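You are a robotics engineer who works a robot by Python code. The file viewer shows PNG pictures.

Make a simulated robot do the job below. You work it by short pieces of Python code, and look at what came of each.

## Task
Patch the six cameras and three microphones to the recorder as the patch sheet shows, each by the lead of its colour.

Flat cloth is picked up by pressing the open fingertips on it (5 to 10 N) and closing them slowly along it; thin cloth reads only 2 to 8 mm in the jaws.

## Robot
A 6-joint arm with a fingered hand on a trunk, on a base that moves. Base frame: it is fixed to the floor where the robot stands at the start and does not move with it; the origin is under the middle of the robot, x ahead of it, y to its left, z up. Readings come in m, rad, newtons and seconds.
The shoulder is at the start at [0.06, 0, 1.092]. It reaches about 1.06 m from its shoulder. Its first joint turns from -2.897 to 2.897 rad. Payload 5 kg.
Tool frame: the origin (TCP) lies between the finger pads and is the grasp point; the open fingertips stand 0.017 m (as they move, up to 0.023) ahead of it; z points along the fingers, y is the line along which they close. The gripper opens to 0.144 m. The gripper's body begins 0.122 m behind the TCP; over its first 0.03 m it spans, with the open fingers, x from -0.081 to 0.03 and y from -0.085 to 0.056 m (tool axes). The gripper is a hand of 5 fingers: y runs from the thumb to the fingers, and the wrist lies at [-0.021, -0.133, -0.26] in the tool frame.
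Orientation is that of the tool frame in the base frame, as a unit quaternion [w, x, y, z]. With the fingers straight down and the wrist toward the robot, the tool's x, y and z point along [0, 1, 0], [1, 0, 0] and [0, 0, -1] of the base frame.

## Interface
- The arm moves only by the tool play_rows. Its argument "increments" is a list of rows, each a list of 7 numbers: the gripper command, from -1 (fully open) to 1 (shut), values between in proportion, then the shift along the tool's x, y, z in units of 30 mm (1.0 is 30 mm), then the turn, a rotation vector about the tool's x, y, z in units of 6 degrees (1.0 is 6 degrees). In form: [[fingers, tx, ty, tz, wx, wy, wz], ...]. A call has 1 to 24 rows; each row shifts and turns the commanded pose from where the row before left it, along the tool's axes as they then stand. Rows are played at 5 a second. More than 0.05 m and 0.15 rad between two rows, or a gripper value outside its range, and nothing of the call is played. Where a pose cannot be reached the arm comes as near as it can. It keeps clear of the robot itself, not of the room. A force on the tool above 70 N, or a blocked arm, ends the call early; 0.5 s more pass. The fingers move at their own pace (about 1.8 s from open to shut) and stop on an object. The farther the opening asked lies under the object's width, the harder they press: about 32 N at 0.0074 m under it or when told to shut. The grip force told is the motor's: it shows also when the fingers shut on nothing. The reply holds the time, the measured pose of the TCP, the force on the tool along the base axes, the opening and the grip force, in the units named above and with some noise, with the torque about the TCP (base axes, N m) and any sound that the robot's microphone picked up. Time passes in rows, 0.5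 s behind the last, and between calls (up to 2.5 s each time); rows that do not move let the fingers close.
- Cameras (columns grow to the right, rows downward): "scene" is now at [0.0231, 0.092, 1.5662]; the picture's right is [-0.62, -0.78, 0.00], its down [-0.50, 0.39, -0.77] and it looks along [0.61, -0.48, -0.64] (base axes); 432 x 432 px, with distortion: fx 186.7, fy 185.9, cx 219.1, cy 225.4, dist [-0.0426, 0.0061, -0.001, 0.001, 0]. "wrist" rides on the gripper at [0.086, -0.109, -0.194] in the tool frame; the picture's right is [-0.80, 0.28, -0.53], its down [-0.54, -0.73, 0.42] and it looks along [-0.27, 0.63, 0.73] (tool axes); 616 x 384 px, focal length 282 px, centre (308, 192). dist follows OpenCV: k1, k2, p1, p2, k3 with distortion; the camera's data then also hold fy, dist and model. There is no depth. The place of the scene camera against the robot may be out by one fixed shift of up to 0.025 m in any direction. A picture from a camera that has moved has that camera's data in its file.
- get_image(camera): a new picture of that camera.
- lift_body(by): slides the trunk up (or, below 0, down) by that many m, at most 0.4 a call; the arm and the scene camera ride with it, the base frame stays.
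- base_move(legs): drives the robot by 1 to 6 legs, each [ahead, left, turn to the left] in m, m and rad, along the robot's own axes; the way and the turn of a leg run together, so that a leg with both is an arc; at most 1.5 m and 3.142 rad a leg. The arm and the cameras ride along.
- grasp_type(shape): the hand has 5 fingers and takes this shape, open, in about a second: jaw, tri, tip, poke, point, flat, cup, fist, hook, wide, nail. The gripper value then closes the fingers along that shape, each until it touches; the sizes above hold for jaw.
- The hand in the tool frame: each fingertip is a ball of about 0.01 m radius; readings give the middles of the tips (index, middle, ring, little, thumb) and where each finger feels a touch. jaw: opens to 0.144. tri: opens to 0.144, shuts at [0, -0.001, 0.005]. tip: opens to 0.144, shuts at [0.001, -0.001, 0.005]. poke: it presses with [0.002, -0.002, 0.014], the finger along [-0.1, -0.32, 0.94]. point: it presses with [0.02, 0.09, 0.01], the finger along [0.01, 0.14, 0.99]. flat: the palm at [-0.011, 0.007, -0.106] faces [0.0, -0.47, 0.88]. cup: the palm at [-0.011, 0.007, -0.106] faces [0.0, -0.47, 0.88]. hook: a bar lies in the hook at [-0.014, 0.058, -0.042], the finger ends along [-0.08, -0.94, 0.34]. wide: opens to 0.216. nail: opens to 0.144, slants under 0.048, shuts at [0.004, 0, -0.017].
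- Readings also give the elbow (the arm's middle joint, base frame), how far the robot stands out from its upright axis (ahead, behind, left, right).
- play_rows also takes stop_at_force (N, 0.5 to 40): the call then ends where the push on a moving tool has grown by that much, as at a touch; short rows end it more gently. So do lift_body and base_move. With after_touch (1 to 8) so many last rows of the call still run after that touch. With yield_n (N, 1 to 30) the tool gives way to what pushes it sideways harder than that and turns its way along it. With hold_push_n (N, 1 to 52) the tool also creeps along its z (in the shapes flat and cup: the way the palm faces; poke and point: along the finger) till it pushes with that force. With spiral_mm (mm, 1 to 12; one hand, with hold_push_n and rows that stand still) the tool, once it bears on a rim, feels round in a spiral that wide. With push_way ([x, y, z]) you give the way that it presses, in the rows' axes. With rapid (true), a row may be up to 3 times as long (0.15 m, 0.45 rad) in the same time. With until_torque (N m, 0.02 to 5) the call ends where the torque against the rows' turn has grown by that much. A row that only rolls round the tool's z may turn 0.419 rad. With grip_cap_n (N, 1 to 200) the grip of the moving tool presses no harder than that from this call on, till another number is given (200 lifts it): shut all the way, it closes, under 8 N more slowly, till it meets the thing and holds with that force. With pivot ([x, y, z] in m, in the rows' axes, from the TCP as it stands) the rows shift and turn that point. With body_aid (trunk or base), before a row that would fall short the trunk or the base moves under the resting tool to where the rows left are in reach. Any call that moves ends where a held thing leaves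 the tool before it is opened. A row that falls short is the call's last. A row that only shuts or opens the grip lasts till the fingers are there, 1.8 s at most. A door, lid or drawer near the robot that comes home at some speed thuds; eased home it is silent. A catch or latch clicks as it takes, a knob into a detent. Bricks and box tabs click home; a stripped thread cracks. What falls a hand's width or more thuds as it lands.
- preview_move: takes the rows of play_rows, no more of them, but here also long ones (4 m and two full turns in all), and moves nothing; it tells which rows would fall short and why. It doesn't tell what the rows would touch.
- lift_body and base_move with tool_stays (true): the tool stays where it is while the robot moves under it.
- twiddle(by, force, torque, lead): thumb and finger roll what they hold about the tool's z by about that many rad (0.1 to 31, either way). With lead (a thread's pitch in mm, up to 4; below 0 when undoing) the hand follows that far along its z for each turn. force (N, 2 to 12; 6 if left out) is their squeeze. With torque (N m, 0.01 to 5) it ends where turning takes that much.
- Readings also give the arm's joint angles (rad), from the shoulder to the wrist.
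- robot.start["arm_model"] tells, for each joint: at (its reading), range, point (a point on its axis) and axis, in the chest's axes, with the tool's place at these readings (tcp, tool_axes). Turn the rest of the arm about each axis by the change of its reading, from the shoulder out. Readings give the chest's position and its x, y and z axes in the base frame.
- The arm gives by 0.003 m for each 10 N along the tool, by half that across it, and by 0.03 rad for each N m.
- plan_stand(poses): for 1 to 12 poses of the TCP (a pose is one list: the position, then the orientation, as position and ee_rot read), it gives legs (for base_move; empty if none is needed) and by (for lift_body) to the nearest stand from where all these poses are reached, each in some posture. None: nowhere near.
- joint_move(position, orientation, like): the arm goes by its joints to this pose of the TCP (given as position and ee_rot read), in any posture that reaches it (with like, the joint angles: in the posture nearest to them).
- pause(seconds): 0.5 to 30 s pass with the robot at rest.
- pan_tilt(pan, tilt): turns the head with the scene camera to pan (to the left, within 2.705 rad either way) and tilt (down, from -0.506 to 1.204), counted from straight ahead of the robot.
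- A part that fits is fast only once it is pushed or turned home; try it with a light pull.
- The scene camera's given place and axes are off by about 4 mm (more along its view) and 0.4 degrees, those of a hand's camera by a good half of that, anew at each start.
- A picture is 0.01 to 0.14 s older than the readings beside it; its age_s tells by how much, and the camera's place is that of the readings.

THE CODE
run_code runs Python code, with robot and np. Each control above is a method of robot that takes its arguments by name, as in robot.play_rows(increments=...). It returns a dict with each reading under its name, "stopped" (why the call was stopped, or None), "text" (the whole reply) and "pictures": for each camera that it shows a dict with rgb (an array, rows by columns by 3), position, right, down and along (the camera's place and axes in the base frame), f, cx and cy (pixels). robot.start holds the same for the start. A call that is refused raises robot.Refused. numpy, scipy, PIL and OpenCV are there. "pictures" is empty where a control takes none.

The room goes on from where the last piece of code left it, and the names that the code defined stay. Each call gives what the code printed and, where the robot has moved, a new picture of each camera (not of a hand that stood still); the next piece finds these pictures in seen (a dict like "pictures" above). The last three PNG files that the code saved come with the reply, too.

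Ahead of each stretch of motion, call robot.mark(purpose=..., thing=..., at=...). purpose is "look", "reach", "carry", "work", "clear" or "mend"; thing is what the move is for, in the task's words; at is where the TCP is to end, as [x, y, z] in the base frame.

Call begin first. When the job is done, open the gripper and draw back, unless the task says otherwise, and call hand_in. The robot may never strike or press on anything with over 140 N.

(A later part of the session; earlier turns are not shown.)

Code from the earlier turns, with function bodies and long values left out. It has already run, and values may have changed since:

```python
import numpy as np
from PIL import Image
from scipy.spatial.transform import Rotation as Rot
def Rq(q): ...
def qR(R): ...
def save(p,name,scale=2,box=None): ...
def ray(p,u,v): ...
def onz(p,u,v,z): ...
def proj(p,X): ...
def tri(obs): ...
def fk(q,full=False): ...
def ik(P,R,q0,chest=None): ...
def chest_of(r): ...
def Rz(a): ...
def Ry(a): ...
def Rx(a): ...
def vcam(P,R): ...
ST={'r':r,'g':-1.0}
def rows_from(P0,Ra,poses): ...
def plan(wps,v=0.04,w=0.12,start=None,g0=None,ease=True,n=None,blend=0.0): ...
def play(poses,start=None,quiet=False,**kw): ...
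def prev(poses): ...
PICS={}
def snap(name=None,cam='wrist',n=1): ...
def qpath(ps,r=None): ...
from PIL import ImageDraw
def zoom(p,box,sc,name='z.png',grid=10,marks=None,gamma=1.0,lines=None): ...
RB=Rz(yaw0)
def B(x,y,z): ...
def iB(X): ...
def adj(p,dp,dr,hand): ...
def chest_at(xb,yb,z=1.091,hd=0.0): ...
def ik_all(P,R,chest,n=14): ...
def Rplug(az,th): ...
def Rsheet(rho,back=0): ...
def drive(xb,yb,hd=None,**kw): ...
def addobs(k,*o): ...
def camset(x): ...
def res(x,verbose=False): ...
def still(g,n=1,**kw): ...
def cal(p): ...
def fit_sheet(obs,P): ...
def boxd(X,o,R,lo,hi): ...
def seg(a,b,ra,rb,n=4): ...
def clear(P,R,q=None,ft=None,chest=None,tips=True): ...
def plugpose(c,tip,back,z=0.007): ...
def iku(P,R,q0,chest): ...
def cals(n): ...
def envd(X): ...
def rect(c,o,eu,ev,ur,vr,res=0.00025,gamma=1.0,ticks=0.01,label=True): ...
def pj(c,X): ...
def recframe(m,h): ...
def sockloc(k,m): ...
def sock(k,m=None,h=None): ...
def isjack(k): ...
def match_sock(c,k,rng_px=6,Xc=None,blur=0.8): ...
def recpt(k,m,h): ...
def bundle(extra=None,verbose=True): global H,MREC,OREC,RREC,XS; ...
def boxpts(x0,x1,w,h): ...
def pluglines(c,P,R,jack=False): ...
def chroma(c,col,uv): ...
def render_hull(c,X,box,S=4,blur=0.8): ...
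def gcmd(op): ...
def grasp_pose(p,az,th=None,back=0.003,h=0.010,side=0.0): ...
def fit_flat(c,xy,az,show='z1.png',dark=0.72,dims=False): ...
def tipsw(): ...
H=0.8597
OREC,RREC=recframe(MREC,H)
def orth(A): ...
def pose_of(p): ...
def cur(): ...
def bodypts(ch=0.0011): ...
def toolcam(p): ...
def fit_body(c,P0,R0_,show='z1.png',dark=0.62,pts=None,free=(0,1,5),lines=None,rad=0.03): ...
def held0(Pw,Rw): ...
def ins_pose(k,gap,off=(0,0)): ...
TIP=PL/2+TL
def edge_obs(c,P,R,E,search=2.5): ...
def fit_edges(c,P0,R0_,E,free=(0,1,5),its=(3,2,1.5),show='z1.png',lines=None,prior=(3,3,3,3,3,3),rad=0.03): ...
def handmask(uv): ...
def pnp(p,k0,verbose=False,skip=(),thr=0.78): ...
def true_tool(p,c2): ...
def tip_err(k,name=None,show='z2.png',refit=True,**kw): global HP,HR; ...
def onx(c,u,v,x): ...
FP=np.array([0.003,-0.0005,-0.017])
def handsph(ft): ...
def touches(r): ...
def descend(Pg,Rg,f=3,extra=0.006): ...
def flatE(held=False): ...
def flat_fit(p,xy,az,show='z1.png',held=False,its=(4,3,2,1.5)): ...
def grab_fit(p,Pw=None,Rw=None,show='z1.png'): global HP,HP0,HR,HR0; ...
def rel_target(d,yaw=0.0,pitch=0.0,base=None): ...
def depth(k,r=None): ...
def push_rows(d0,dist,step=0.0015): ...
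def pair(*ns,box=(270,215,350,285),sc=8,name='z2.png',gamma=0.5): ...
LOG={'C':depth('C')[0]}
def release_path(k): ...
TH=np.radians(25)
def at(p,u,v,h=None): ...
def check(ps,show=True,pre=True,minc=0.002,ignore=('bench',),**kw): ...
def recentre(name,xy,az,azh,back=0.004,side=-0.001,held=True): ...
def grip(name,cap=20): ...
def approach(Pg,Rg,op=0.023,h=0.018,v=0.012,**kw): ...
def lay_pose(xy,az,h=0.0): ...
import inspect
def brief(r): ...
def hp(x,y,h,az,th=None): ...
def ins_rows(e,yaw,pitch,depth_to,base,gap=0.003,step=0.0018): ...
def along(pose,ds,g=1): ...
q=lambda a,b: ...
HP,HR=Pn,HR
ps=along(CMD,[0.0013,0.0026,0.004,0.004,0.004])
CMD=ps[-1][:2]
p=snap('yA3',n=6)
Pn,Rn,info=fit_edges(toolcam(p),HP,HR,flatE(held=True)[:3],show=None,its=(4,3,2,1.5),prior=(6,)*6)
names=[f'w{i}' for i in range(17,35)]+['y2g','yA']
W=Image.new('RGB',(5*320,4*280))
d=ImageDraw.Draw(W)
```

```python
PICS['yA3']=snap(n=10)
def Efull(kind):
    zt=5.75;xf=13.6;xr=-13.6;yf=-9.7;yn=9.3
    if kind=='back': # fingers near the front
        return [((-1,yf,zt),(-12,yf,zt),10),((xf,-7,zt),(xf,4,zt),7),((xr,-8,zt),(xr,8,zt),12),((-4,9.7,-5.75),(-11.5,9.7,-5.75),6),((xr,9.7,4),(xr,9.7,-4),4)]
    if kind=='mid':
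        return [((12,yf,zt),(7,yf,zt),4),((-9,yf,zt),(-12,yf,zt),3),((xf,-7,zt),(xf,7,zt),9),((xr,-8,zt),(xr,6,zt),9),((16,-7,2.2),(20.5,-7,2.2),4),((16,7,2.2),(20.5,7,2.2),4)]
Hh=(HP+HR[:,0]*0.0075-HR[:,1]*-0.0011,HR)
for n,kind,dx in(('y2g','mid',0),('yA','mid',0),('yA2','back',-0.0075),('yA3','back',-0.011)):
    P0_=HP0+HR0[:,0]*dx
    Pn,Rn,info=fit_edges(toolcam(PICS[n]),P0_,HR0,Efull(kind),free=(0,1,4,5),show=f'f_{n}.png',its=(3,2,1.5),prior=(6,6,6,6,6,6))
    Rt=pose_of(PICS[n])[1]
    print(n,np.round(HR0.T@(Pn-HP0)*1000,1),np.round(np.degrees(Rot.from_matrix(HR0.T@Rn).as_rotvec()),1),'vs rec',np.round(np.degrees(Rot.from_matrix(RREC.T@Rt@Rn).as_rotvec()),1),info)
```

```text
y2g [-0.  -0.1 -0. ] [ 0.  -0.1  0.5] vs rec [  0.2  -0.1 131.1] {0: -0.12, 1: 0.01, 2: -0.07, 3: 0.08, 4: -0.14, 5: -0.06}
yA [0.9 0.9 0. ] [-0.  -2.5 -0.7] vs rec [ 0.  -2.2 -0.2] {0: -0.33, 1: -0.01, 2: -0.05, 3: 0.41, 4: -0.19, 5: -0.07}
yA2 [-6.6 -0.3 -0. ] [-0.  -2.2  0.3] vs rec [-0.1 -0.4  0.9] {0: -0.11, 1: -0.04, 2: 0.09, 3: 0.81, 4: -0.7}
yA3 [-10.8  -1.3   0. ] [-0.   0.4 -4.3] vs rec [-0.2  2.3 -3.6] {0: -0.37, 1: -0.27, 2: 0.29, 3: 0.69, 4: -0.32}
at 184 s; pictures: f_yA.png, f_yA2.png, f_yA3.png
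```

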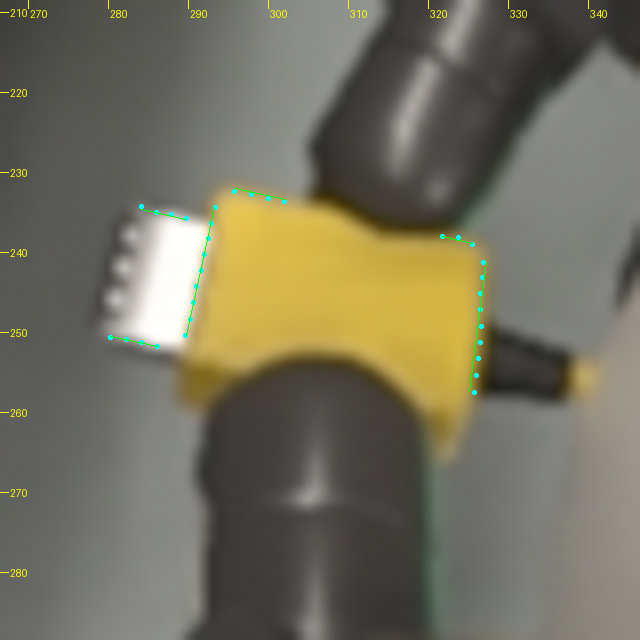

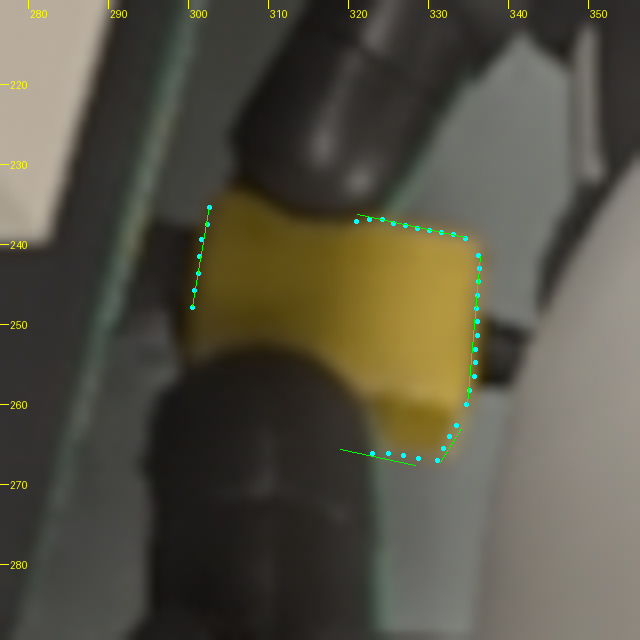

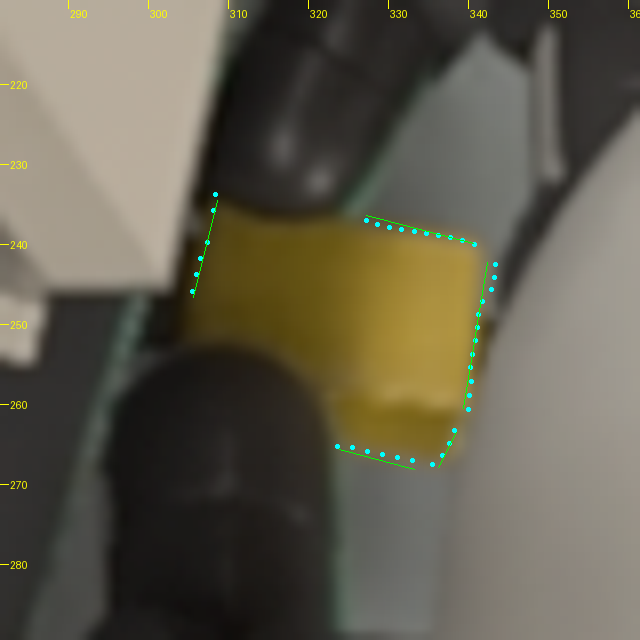

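```python
robot.mark(purpose='mend',thing='yellow plug into input A',at=(CMD[0]+RREC[:,0]*0.003).tolist())
ps=along(CMD,[0,0,0,0.001,0.002,0.003])
r=play(ps,start=CMD,grip_cap_n=200);CMD=ps[-1][:2];depth('A');print(r['fingertips'])
p=snap('yA4',n=6);pair('yA3','yA4',box=(275,215,350,280),sc=9,gamma=0.45)
```

```text
t:185.6 | position:[0.9061, -0.1647, 0.9032] | ft_force:[-12.7, 3.9, -0.3] | ft_torque:[-0.03, -0.11, 0.11] | opening:0.0121 | finger_force:32.1 | joint angles:[-0.684, 0.806, 0.0, 1.025, -1.342, 1.976, 1.979] | stopped:  | ['touch: [[-0.0001, 0.0099, -0.0101], -, -, -, [-0.0012, -0.0105, -0.0101]]']
tip by reading (in,left,up) [ 4.2 -1.7  0.1] force [-13.3  -0.3  -0.3]
[[0.0039, 0.0158, -0.0146], [-0.0118, -0.0031, -0.0834], [-0.0362, -0.0051, -0.0932], [-0.0527, -0.0073, -0.1], [0.0008, -0.0192, -0.0178]]
at 186 s; pictures: scene, wrist, z2.png
```

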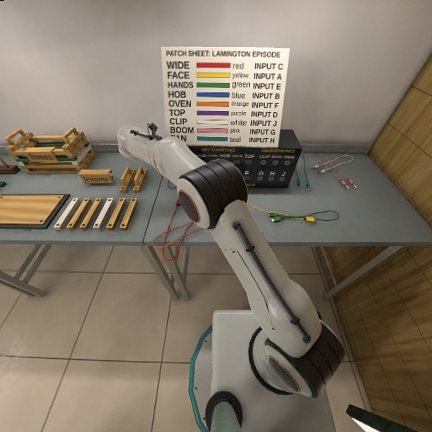

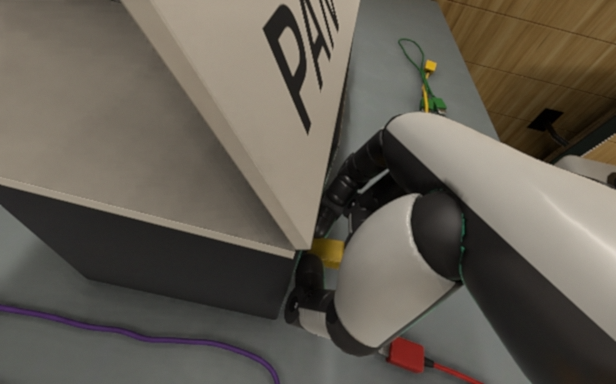

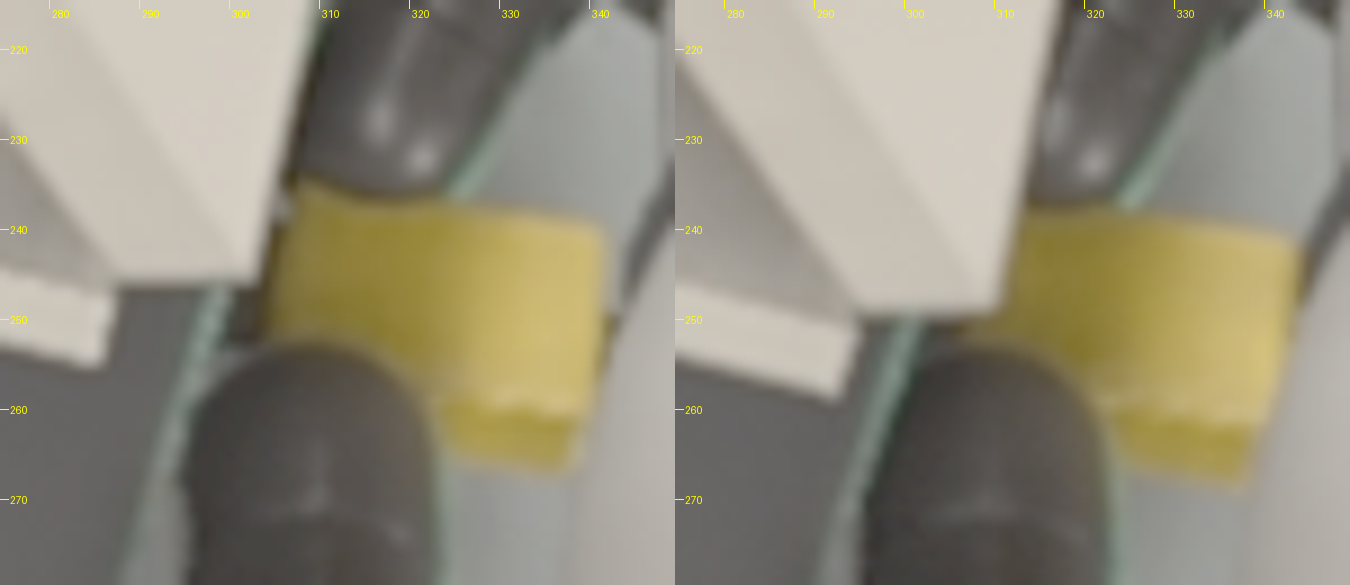

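```python
C0=CMD
def probe(d,n=2,show=True):
    """go to offset d (in,left,up, mm) from C0, and read the mean force"""
    global CMD
    P=C0[0]+RREC@np.array(d)*1e-3;R=C0[1]
    r=play([(P,R,1)]*(n+1),start=CMD,quiet=True);CMD=(P,R)
    F=RREC.T@np.array(r.get('mean force',r['ft_force']));pos=RREC.T@(np.array(r['position'])-C0[0])*1000
    if show: print(d,'F',np.round(F,1),'pos',np.round(pos,1),'T',np.round(RREC.T@np.array(r['ft_torque']),2),[l for l in r['text'].split('\n') if 'heard' in l])
    return F
probe([-4.5,0,0]);probe([-4.5,1.2,0]);probe([-4.5,-1.2,0]);
```

```text
[-4.5, 0, 0] F [-4.2  1.3  0.3] pos [-4.2 -0.1 -0.5] T [-0.   -0.05  0.1 ] []
[-4.5, 1.2, 0] F [-7.  -1.4  0.6] pos [-4.5 -0.3 -1.8] T [ 0.   -0.1   0.03] []
[-4.5, -1.2, 0] F [-4.3  0.6  0.6] pos [-4.2 -1.2 -1.2] T [-0.03 -0.06  0.07] []
at 188 s; pictures: scene, wrist
```

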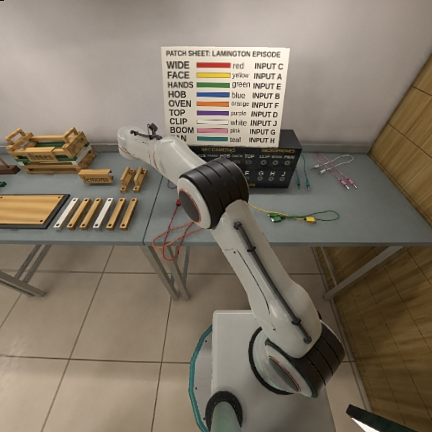

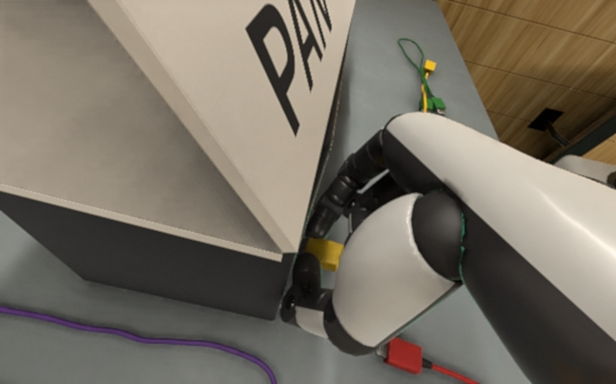

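```python
p=snap('yA5',n=8);pair('yA2','yA4','yA5',box=(280,220,350,275),sc=8,gamma=0.42);print(ST['r']['text'])
```

```text
t: 187.7
position: [0.9039, -0.1656, 0.9022]
ee_rot: [0.049, 0.954, -0.22, 0.196]
ft_force: [-3.9, 3.0, 0.7]
mean force: [-3.84, 1.94, 0.64]
ft_torque: [-0.05, -0.05, 0.07]
opening: 0.012
finger_force: 31.9
shape: nail
fingertips: [[0.0041, 0.016, -0.0156], [-0.0118, -0.0031, -0.0834], [-0.0362, -0.0051, -0.0932], [-0.0527, -0.0073, -0.1], [0.0037, -0.0189, -0.0172]]
touch: [[0.0009, 0.0093, -0.0111], -, -, -, [0.0007, -0.0109, -0.0099]]
joint angles: [-0.686, 0.794, 0.0, 1.044, -1.339, 1.967, 1.991]
elbow: [0.4748, -0.1442, 1.2071]
joints allow a turn about the tool's z of: [1.571, -5.934]
trunk travel left (down, up): [-0.394, 0.196]
robot x, y, heading: [0.1592, -0.2312, -0.301]
stands out: [0.726, 0.319, 0.495, 0.319]
chest position: [0.1598, -0.2327, 0.9845]
chest axes: [[0.9556, -0.2946, -0.001], [0.2946, 0.9556, -0.0017], [0.0014, 0.0013, 1.0]]
head pan, tilt: [0.002, 0.901]
stops so far: 1
at 188 s; pictures: z2.png
```

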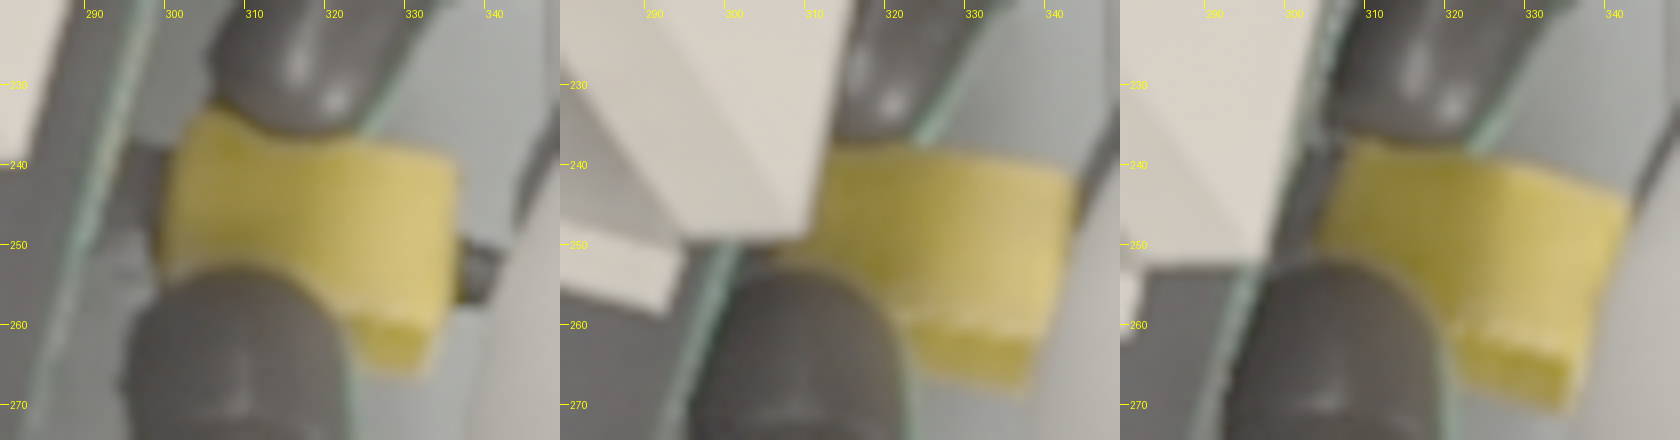

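```python
p=PICS['yA5']
Rg=Rplug(0,TH);Rp=held0(B(0.86,0.08,H+0.0125)-Rg@FP,Rg)[1]
HP,HR,info=fit_edges(toolcam(p),FP+Rp@np.array([-0.009,0.001,-0.007]),Rp,[((-1,-9.7,5.75),(-11,-9.7,5.75),10),((13.6,-7,5.75),(13.6,2,5.75),7),((-4,9.7,-5.75),(-11.5,9.7,-5.75),6)],show=None,its=(4,3,2),prior=(6,)*6)
print(np.round(Rp.T@(HP-FP)*1000,1),np.round(np.degrees(Rot.from_matrix(Rp.T@HR).as_rotvec()),1),info)
Pl=B(0.868,0.085,H+0.0125)-Rg@FP
P0,R0=CMD
ps=plan([(P0-RREC[:,0]*0.012,R0,1),(P0-RREC[:,0]*0.03+[0,0,-0.003],None,1),(Pl+[0,0,0.022],Rg,1)],v=0.014,w=0.05,start=CMD,g0=1,blend=0.7)
robot.mark(purpose='mend',thing='yellow plug, set down to grip anew',at=Pl.tolist())
if check(ps): r=play(ps,start=CMD);CMD=ps[-1][:2]
p=snap('yA6',n=4);Image.fromarray(p['rgb']).resize((1232,768),Image.BICUBIC).save('w.png')
zoom(p,(270,210,360,285),10,'z1.png',gamma=0.6)
```

```text
[-8.6  0.9 -7. ] [-0.   0.   1.4] {0: -0.13, 1: -0.06, 2: 0.74}
7 rows; ikerr 0.0 max dq 0.1 end q [-0.71  0.58  1.48 -1.25  1.61  2.22] {'bench': (0.024, 6), 'rec': (0.008, 0), 'sheet': (0.025, 0)}
t:189.6 | position:[0.859, -0.1777, 0.8758] | ft_force:[-0.8, -0.8, -0.2] | ft_torque:[0.03, -0.01, -0.04] | opening:0.0119 | finger_force:14.3 | joint angles:[-0.702, 0.574, 0.0, 1.48, -1.248, 1.611, 2.224] | stopped:  | ['touch: [[0.0049, 0.0085, -0.0139], -, -, -, [0.0034, -0.0109, -0.012]]']
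at 190 s; pictures: scene, wrist, w.png, z1.png
```

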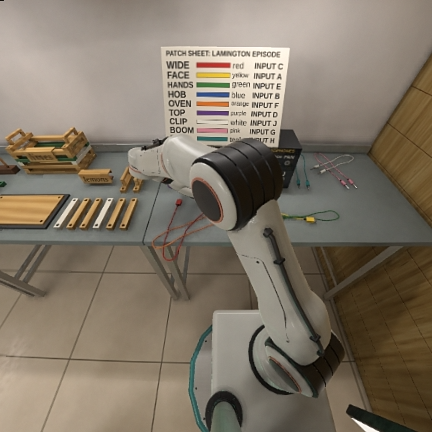

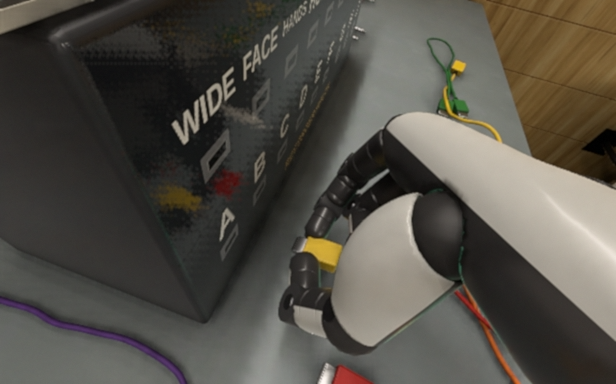

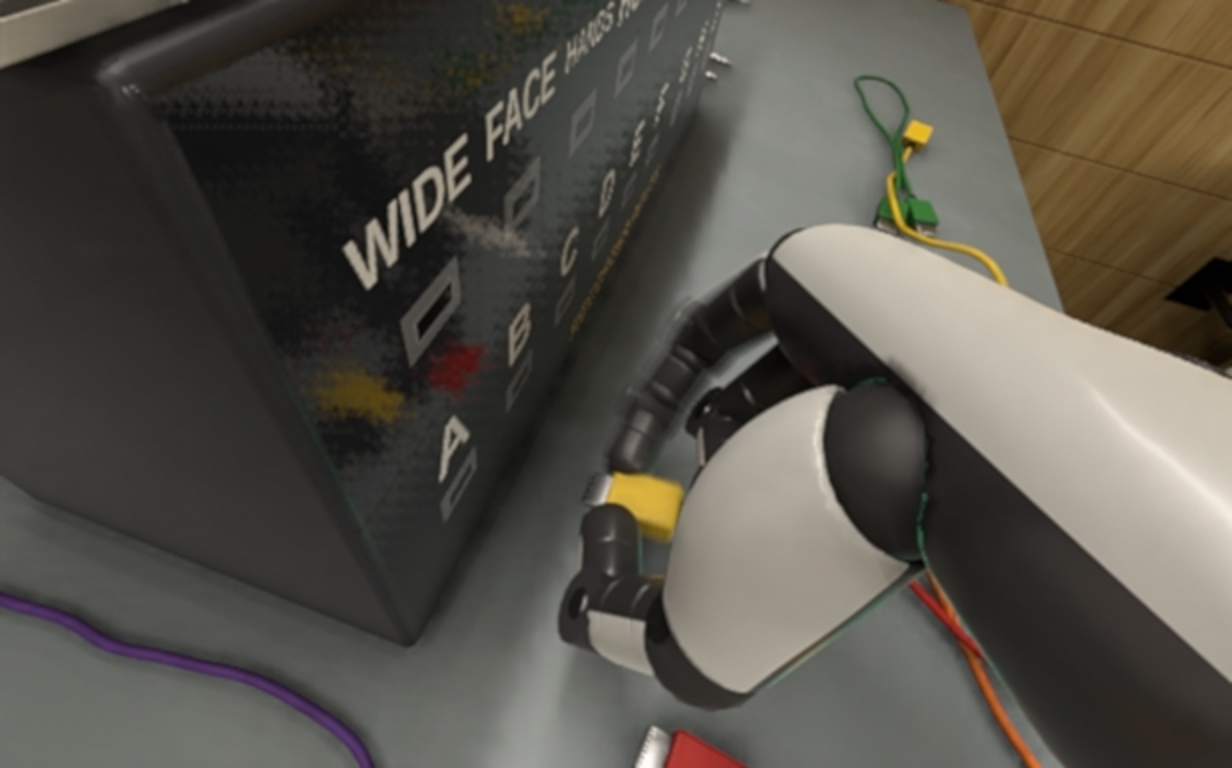

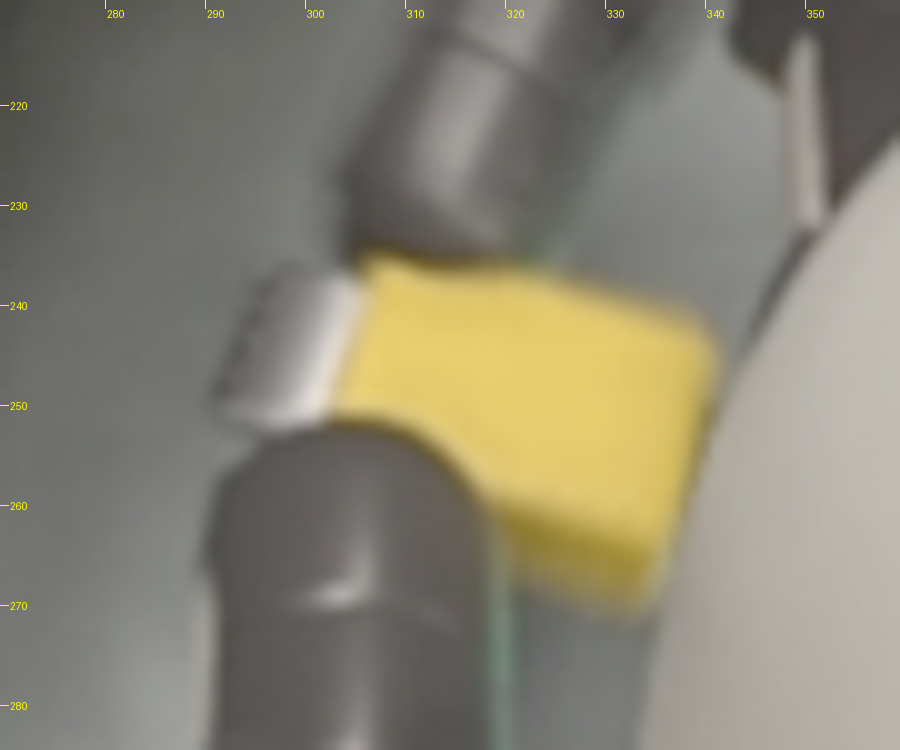

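```python
ST['g']=1
r=play([(Pl+[0,0,h],Rg,1) for h in (0.013,0.007,0.004,0.002,0,-0.002,-0.004)],start=CMD,stop_at_force=3);touches(r);print(tipsw()-[0,0,H])
p=snap('yA7',n=3);zoom(p,(270,210,360,285),10,'z1.png',gamma=0.6)
```

```text
t:191.9 | position:[0.8603, -0.1785, 0.8546] | ft_force:[1.5, -0.1, 1.4] | ft_torque:[0.02, 0.06, 0.0] | opening:0.0126 | finger_force:19.2 | joint angles:[-0.702, 0.602, 0.0, 1.494, -1.239, 1.574, 2.269] | stopped: stopped in row 7: the force on the tool changed by as much as was aske | ['touch: [[0.002, 0.0093, -0.0144], -, -, -, [0.0025, -0.0112, -0.013]]']
touch world [[0.8703, 0.0744, 0.0088], None, None, None, [0.8714, 0.0949, 0.0077]]
[[0.87   0.0699 0.0122]
 [0.8703 0.1043 0.0147]]
at 192 s; pictures: scene, wrist, z1.png
```

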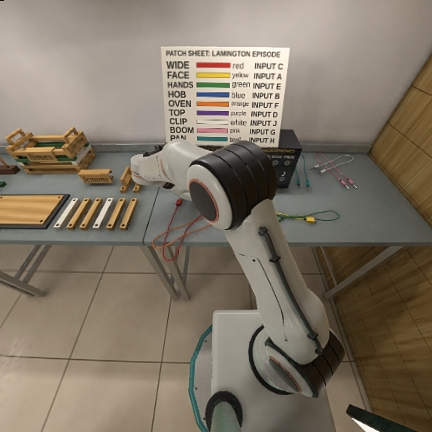

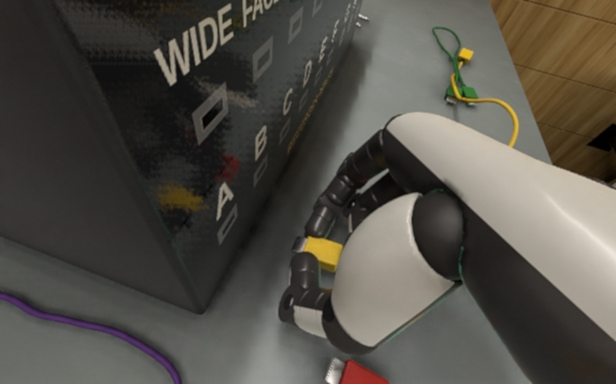

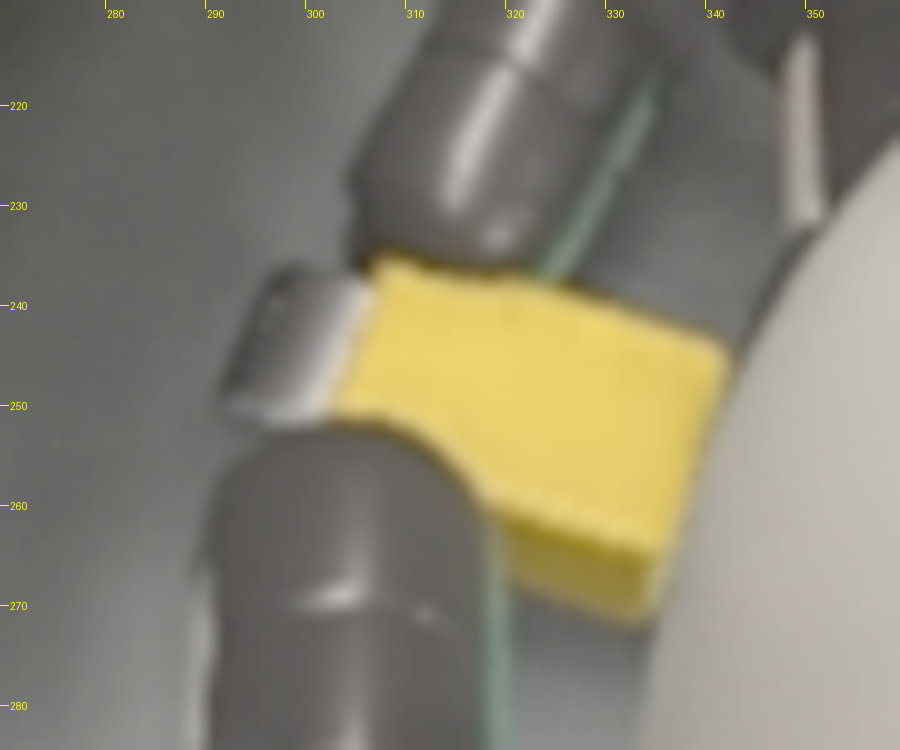

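```python
def Rx(a): return Rot.from_rotvec([a,0,0]).as_matrix()
ROLL=np.radians(-3)
def Rplug(az,th,roll=None):
    Rb=np.array([[1,0,0],[0,-1,0],[0,0,-1.]]);roll=ROLL if roll is None else roll
    return RB@Rz(az)@Rx(roll)@Ry(-th)@Rb
P0,R0=cur();g=gcmd(0.025)
Pn,Rn,info=fit_edges(toolcam(PICS['yA7']),HP,HR,[((-1,-9.7,5.75),(-11,-9.7,5.75),10),((13.6,-7,5.75),(13.6,2,5.75),7),((-4,9.7,-5.75),(-11.5,9.7,-5.75),6),((16,-7,2.2),(20.5,-7,2.2),4)],show=None,its=(4,3,2),prior=(6,)*6)
pc=iB(P0+R0@Pn);a=Rot.from_matrix(RB.T@R0@Rn).as_rotvec();print(np.round(pc,4),np.degrees(a))
Pg,Rg=grasp_pose(pc,0.0,back=0.007,h=0.0125,side=-0.0005)
ps=[(P0+[0,0,0.001],R0,g),(P0+[0,0,0.001],R0,g),((P0+Pg)/2+[0,0,0.0015],Rplug(0,TH,ROLL/2),g),(Pg+[0,0,0.001],Rg,g)]
r=play(ps,start=(P0,R0));CMD=ps[-1][:2];touches(r)
pr,azr,(Pg,Rg)=recentre('yA8',pc[:2],0.0,None,back=0.007);print(np.round(iB(Pg)-iB(CMD[0]),4))
```

```text
[0.862  0.0874 0.8654] [-0.12410385 -0.03724391  0.51567019]
t:194.0 | position:[0.8468, -0.1727, 0.8566] | ft_force:[-0.4, 0.6, 1.7] | ft_torque:[0.04, 0.0, -0.02] | opening:0.0254 | finger_force:0.1 | joint angles:[-0.731, 0.599, 0.0, 1.513, -1.285, 1.63, 2.264] | stopped:  | ['touch: [-, -, -, -, [-0.0042, -0.0263, -0.0068]]']
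touch world [None, None, None, None, [0.8534, 0.1117, 0.0]]
plug [0.8614 0.0869 0.8657] 6.6 {0: -0.03, 1: -0.09, 2: 0.22, 3: -0.13, 4: -0.24, 5: -0.07}
[-0.0003 -0.0013 -0.001 ]
at 194 s; pictures: scene, wrist, z1.png
```

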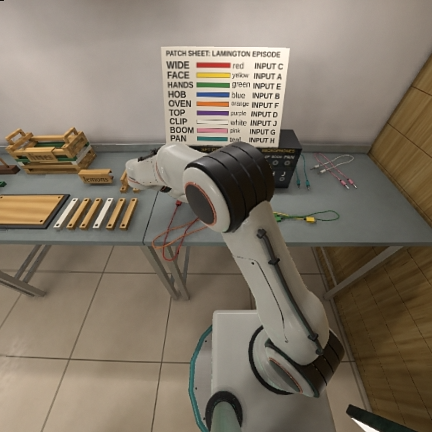

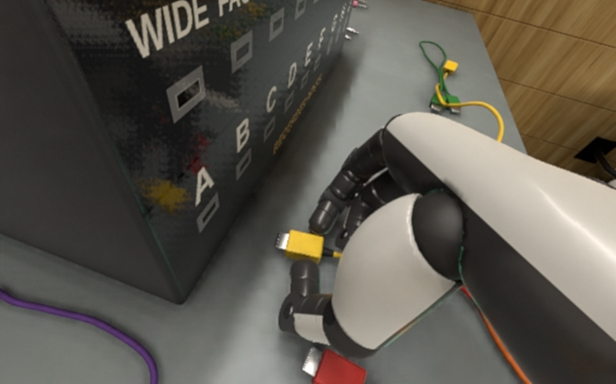

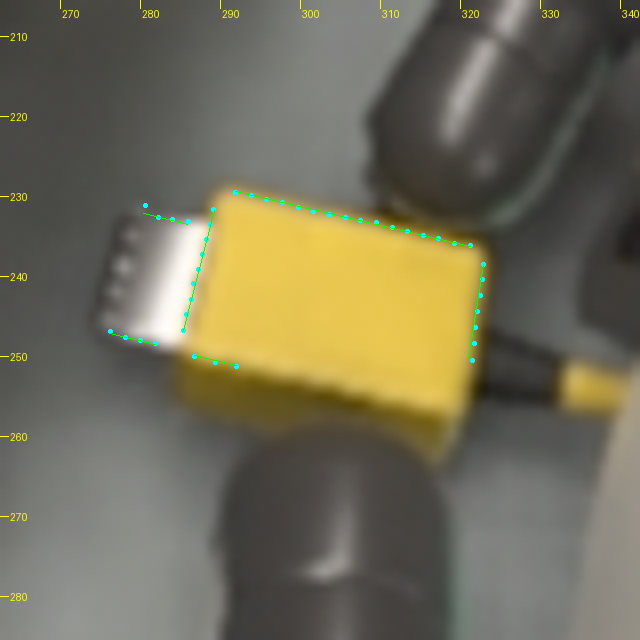

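```python
g1=gcmd(0.019)
ps=[(Pg+[0,0,0.0005],Rg,g),(Pg-[0,0,0.0005],Rg,g1),(Pg-[0,0,0.002],Rg,g1),(Pg-[0,0,0.0035],Rg,g1),(Pg-[0,0,0.0035],Rg,g1),(Pg-[0,0,0.0035],Rg,g1)]
r=play(ps,start=CMD,grip_cap_n=20);CMD=ps[-1][:2];touches(r);print(r['fingertips'],tipsw()-[0,0,H])
p=snap('yA9',n=3)
r=still(1.0,6);touches(r);print(r['fingertips'],tipsw()-[0,0,H])
p=snap('yA10',n=4);grab_fit(p);pair('yA9','yA10',box=(265,210,345,285),gamma=0.6)
```

```text
t:196.5 | position:[0.8468, -0.1752, 0.8548] | ft_force:[-1.2, 0.2, 4.7] | mean force:[-1.33, -0.5, 4.88] | ft_torque:[0.12, 0.04, -0.01] | opening:0.0201 | finger_force:5.1 | joint angles:[-0.726, 0.539, 0.0, 1.614, -1.286, 1.492, 2.285] | stopped:  | ['touch: [[0.0042, 0.0108, -0.0175], -, -, -, [-0.0024, -0.02, -0.0118]]']
touch world [[0.8583, 0.0726, 0.0132], None, None, None, [0.8513, 0.1024, 0.0038]]
[[0.0049, 0.0194, -0.0166], [-0.0116, -0.0054, -0.074], [-0.0354, -0.009, -0.0848], [-0.0508, -0.0115, -0.0934], [0.0039, -0.02, -0.0197]] [[0.86   0.0635 0.0131]
 [0.8533 0.1025 0.0135]]
t:198.1 | position:[0.8462, -0.1734, 0.8553] | ft_force:[-0.7, 1.4, 6.2] | mean force:[-1.2, 1.24, 5.04] | ft_torque:[0.09, 0.03, 0.0] | opening:0.0168 | finger_force:19.9 | joint angles:[-0.728, 0.539, 0.0, 1.614, -1.285, 1.492, 2.283] | stopped:  | ['touch: [[0.0019, 0.0103, -0.0139], -, -, -, [0.001, -0.0135, -0.0126]]']
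touch world [[0.8565, 0.0744, 0.0095], None, None, None, [0.8536, 0.0979, 0.0068]]
[[0.0049, 0.0183, -0.017], [-0.0124, -0.0037, -0.0834], [-0.0357, -0.0071, -0.093], [-0.053, -0.0081, -0.0993], [0.0045, -0.018, -0.0191]] [[0.8595 0.0664 0.0121]
 [0.8541 0.1024 0.0121]]
held [ 3.25  1.34 -5.29] [-0.  -0.   1.2] {0: 0.19, 2: 0.0, 3: -0.32, 4: -0.83, 5: 0.46}
at 198 s; pictures: scene, wrist, z1.png, z2.png
```

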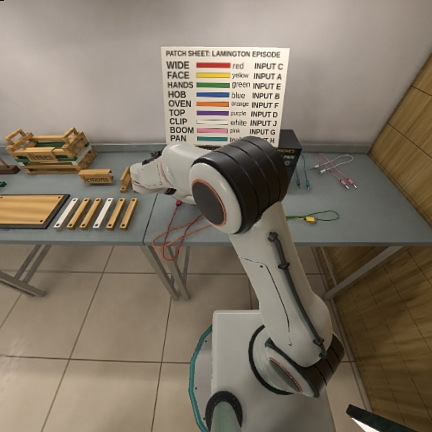

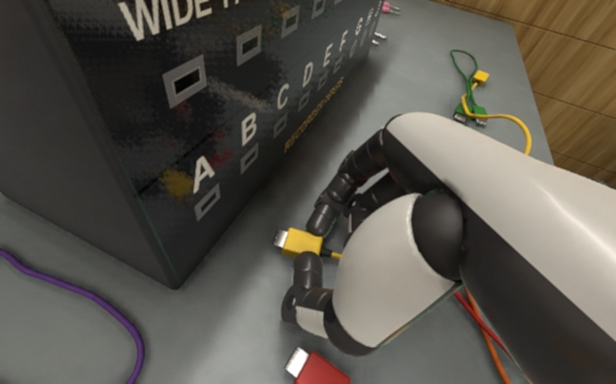

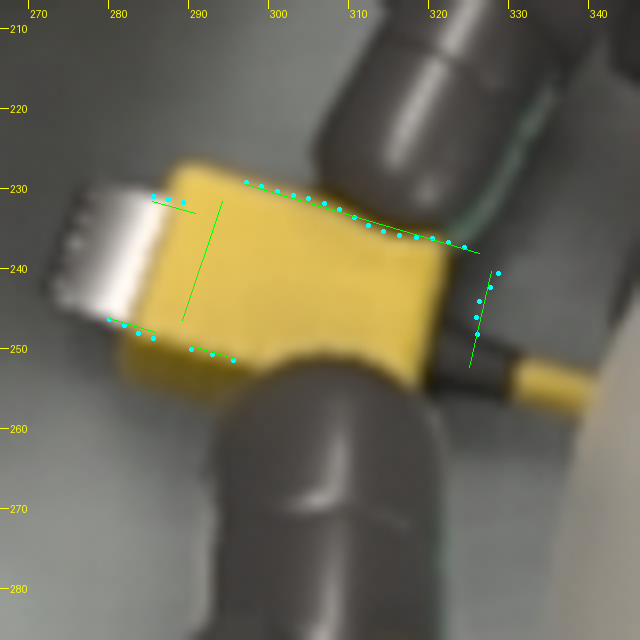

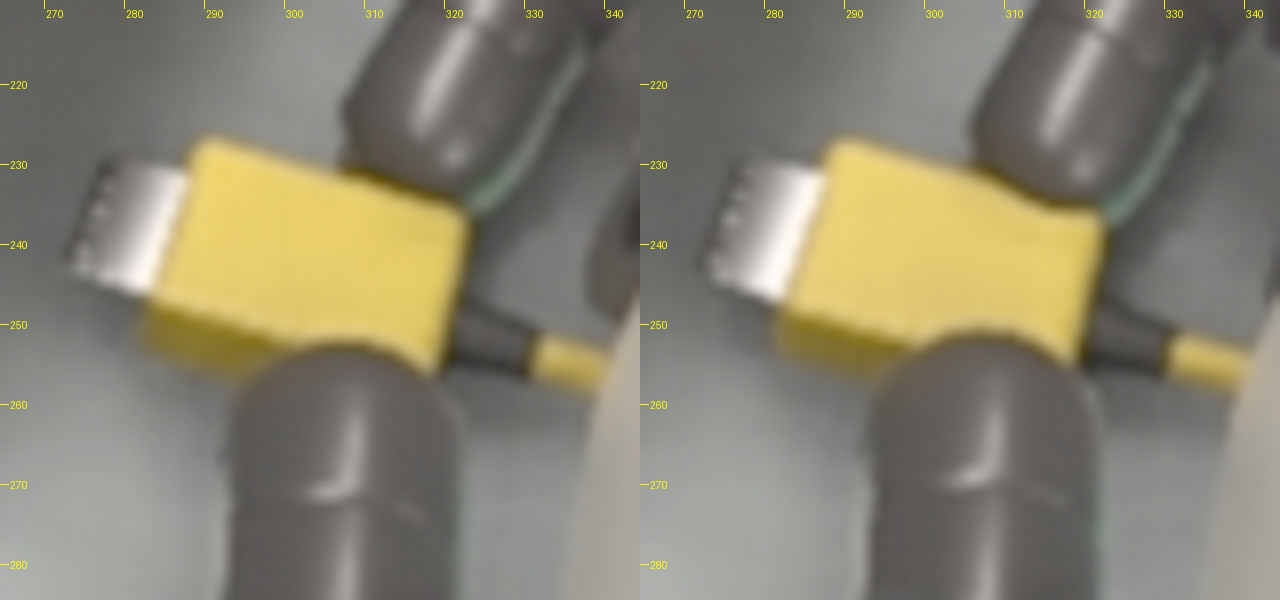

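```python
A_=np.array([np.r_[RREC.T@cur()[0]*1000] for _ in range(8)]);print(np.round(A_-A_.mean(0),2).T)
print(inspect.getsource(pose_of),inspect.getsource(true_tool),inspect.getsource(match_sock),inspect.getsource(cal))
p=snap('yA10',n=8);c2=pnp(p,'A',verbose=True);Pt,Rt=true_tool(p,c2)
def EH(back=True):
    zt=5.75;yf=-9.7
    return [((12,yf,zt),(0,yf,zt),10),((13.6,-7,zt),(13.6,7,zt),9),((-13.6,-6,zt),(-13.6,6,zt),7),((12,9.3,zt),(3,9.3,zt),7),((16,-7,2.2),(20.5,-7,2.2),4),((16,7,2.2),(20.5,7,2.2),4),((12,9.7,-5.75),(6,9.7,-5.75),5)]
for nm,(Pw,Rw) in(('reading',pose_of(p)),('pnp',(Pt,Rt))):
    P0_,Rp=held0(Pw,Rw);P0_=P0_+Rp[:,0]*0.004
    HP,HR,info=fit_edges(toolcam(p),P0_,Rp,EH(),show='z1.png',its=(4,3,2,1.5),prior=(6,)*6)
    print(nm,'held',np.round(Rp.T@(HP-FP)*1000,2),np.round(np.degrees(Rot.from_matrix(Rp.T@HR).as_rotvec()),1),info)
```

```text
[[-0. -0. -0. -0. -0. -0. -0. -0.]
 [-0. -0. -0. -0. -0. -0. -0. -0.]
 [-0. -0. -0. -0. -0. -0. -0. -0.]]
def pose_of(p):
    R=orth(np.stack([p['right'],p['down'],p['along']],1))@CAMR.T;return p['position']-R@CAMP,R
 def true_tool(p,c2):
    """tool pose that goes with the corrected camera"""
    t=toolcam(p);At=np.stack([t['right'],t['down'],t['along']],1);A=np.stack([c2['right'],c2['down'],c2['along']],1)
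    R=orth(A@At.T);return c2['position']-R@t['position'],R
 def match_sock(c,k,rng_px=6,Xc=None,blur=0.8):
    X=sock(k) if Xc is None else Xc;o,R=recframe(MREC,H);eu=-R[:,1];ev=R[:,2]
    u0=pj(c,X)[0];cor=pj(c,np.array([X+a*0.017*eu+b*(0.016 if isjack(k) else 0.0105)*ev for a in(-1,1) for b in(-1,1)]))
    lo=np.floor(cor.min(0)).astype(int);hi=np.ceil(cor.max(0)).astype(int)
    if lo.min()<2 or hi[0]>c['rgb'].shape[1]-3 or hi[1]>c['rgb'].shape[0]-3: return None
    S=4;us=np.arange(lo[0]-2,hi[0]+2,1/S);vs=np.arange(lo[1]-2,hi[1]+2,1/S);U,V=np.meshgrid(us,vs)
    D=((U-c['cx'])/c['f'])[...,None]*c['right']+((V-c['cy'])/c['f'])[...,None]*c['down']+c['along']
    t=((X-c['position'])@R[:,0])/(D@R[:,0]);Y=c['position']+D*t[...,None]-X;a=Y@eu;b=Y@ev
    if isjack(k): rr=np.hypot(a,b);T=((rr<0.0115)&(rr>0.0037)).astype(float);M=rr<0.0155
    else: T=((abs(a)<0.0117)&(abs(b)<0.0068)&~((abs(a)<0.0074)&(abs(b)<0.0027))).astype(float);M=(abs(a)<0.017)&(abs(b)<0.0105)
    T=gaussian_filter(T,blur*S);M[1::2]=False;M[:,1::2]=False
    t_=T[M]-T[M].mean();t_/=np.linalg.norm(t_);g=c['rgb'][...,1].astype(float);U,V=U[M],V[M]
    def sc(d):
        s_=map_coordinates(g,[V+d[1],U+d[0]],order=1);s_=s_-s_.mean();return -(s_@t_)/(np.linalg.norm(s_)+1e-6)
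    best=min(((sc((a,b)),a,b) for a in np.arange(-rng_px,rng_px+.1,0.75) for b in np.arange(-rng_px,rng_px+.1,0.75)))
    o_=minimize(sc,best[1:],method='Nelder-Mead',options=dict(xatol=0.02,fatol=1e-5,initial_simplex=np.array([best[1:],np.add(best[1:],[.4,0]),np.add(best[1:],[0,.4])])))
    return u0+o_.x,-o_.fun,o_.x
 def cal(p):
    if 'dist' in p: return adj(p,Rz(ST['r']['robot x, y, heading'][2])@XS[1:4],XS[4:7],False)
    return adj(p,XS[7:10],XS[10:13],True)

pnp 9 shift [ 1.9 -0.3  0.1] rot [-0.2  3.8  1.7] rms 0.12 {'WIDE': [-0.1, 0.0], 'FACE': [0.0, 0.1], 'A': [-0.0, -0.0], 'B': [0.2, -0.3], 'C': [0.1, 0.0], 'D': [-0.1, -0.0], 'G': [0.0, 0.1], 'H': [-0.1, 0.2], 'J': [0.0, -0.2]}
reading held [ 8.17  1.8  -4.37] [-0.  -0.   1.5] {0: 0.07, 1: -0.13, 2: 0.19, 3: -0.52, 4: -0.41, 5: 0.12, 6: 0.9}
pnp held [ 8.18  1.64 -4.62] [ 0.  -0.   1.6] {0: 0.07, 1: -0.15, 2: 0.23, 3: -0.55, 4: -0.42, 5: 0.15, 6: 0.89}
at 198 s; pictures: z1.png
```

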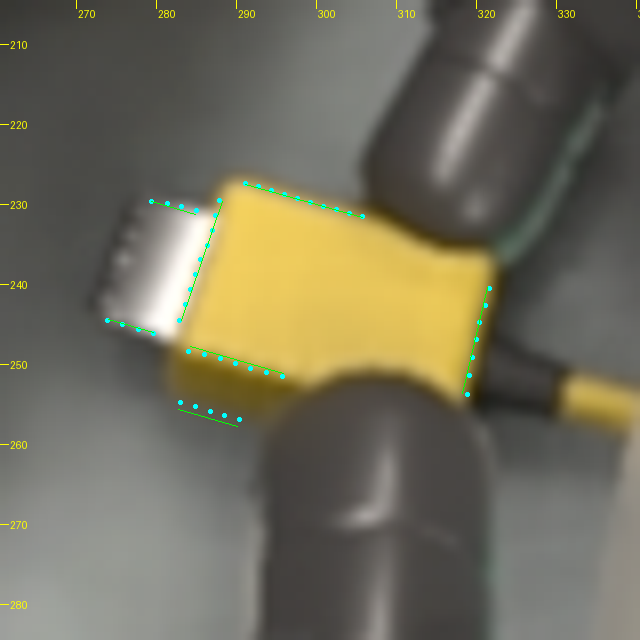

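```python
HP0,HR0=HP.copy(),HR.copy()
def EH():
    zt=5.75;yf=-9.7
    return [((12,yf,zt),(0,yf,zt),10),((13.6,-7,zt),(13.6,7,zt),9),((-13.6,-6,zt),(-13.6,6,zt),7),((12,9.7,zt),(3,9.7,zt),7),((16,-6.7,2.2),(20.5,-6.7,2.2),4),((16,7,2.2),(20.5,7,2.2),4),((12,9.0,-5.75),(6,9.0,-5.75),5)]
def inhand(p,free=(0,1,4,5),show='z1.png',prior=(4,3,2,2,3,2)):
    P_,R_,info=fit_edges(toolcam(p),HP0,HR0,EH(),free=free,show=show,its=(3,2,1.5),prior=prior)
    print('in hand moved',np.round(HR0.T@(P_-HP0)*1000,1),np.round(np.degrees(Rot.from_matrix(HR0.T@R_).as_rotvec()),1),info);return P_,R_
def tip_err(k,name=None,show='z2.png',refit=True,**kw):
    global HP,HR
    p=snap(name,n=6);c2=pnp(p,k,**kw);Pt,Rt=true_tool(p,c2)
    if refit: HP,HR=inhand(p)
    tip=Pt+Rt@(HP+HR[:,0]*TIP);e=RREC.T@(tip-sock(k));ang=np.degrees(Rot.from_matrix(RREC.T@Rt@HR).as_rotvec())
    print('tip-socket (in,left,up) mm',np.round(e*1000,2),'angles',np.round(ang,1))
    if show:
        X=sock(k);q=lambda a,b:pj(c2,X+RREC@np.array([0,a,b]))[0]
        sl=[[q(-a,-b),q(a,-b),q(a,b),q(-a,b),q(-a,-b)] for a,b in((.0074,.0027),(.0117,.0068))]
        zoom(c2,(205,195,335,285),8,show,gamma=0.6,lines=sl+[pj(c2,Pt+(HP+np.array([e_[0],e_[1]])*1e-3@HR.T)@Rt.T) for e_ in EH()])
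    return e,ang
inhand(PICS['yA10'],show=None)
Pi,Ri=ins_pose('A',0.03,off=(0,-0.001));P0,R0=CMD
ps=[(P0+[0,0,0.005],R0,1),(P0+[0,0,0.012],R0,1)]
ps+=plan([(Pi,Ri,1)],v=0.012,w=0.05,start=ps[-1][:2],g0=1)
robot.mark(purpose='carry',thing='yellow plug to input A',at=Pi.tolist())
if check(ps): r=play(ps,start=CMD);CMD=ps[-1][:2];print(r['fingertips'])
e,ang=tip_err('A','yB1')
inhand(PICS['yB1'],free=(0,1,2,3,4,5),show=None);
```

```text
in hand moved [ 0.  -0.1  0. ] [-0.  -0.2  0.3] {0: 0.0, 1: -0.18, 2: 0.23, 3: -0.13, 4: -0.7, 5: 0.17, 6: 0.47}
8 rows; ikerr 0.0 max dq 0.08 end q [-0.76  0.67  1.29 -1.34  1.86  2.12] {'bench': (0.005, 0), 'rec': (0.049, 7)}
t:200.0 | position:[0.861, -0.1519, 0.8983] | ft_force:[-0.6, 0.3, 0.2] | ft_torque:[0.05, 0.01, 0.01] | opening:0.0159 | finger_force:20.2 | joint angles:[-0.752, 0.651, 0.0, 1.316, -1.33, 1.843, 2.129] | stopped:  | ['touch: [[0.0025, 0.01, -0.0131], -, -, -, [0.0016, -0.0104, -0.0148]]']
[[0.0049, 0.0183, -0.017], [-0.0124, -0.0037, -0.0834], [-0.0357, -0.0071, -0.093], [-0.053, -0.0081, -0.0993], [0.0033, -0.0175, -0.0188]]
pnp 12 shift [ 2.9 -0.3 -1.7] rot [0.9 5.4 1.2] rms 0.14 {}
in hand moved [0.3 0.1 0. ] [ 0.  -1.8  0.9] {0: -0.11, 1: 0.0, 2: 0.19, 3: -0.02, 4: -0.58, 5: 0.2, 6: 0.61}
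tip-socket (in,left,up) mm [-28.93  -1.99  -2.01] angles [-0.1 -1.4  0.7]
in hand moved [ 0.4 -1.6 -2.5] [-1.9 -0.8  0.3] {0: -0.18, 1: -0.04, 2: 0.61, 3: 0.06, 4: -0.44, 5: 0.3, 6: 0.2}
at 200 s; pictures: scene, wrist, z1.png, z2.png
```

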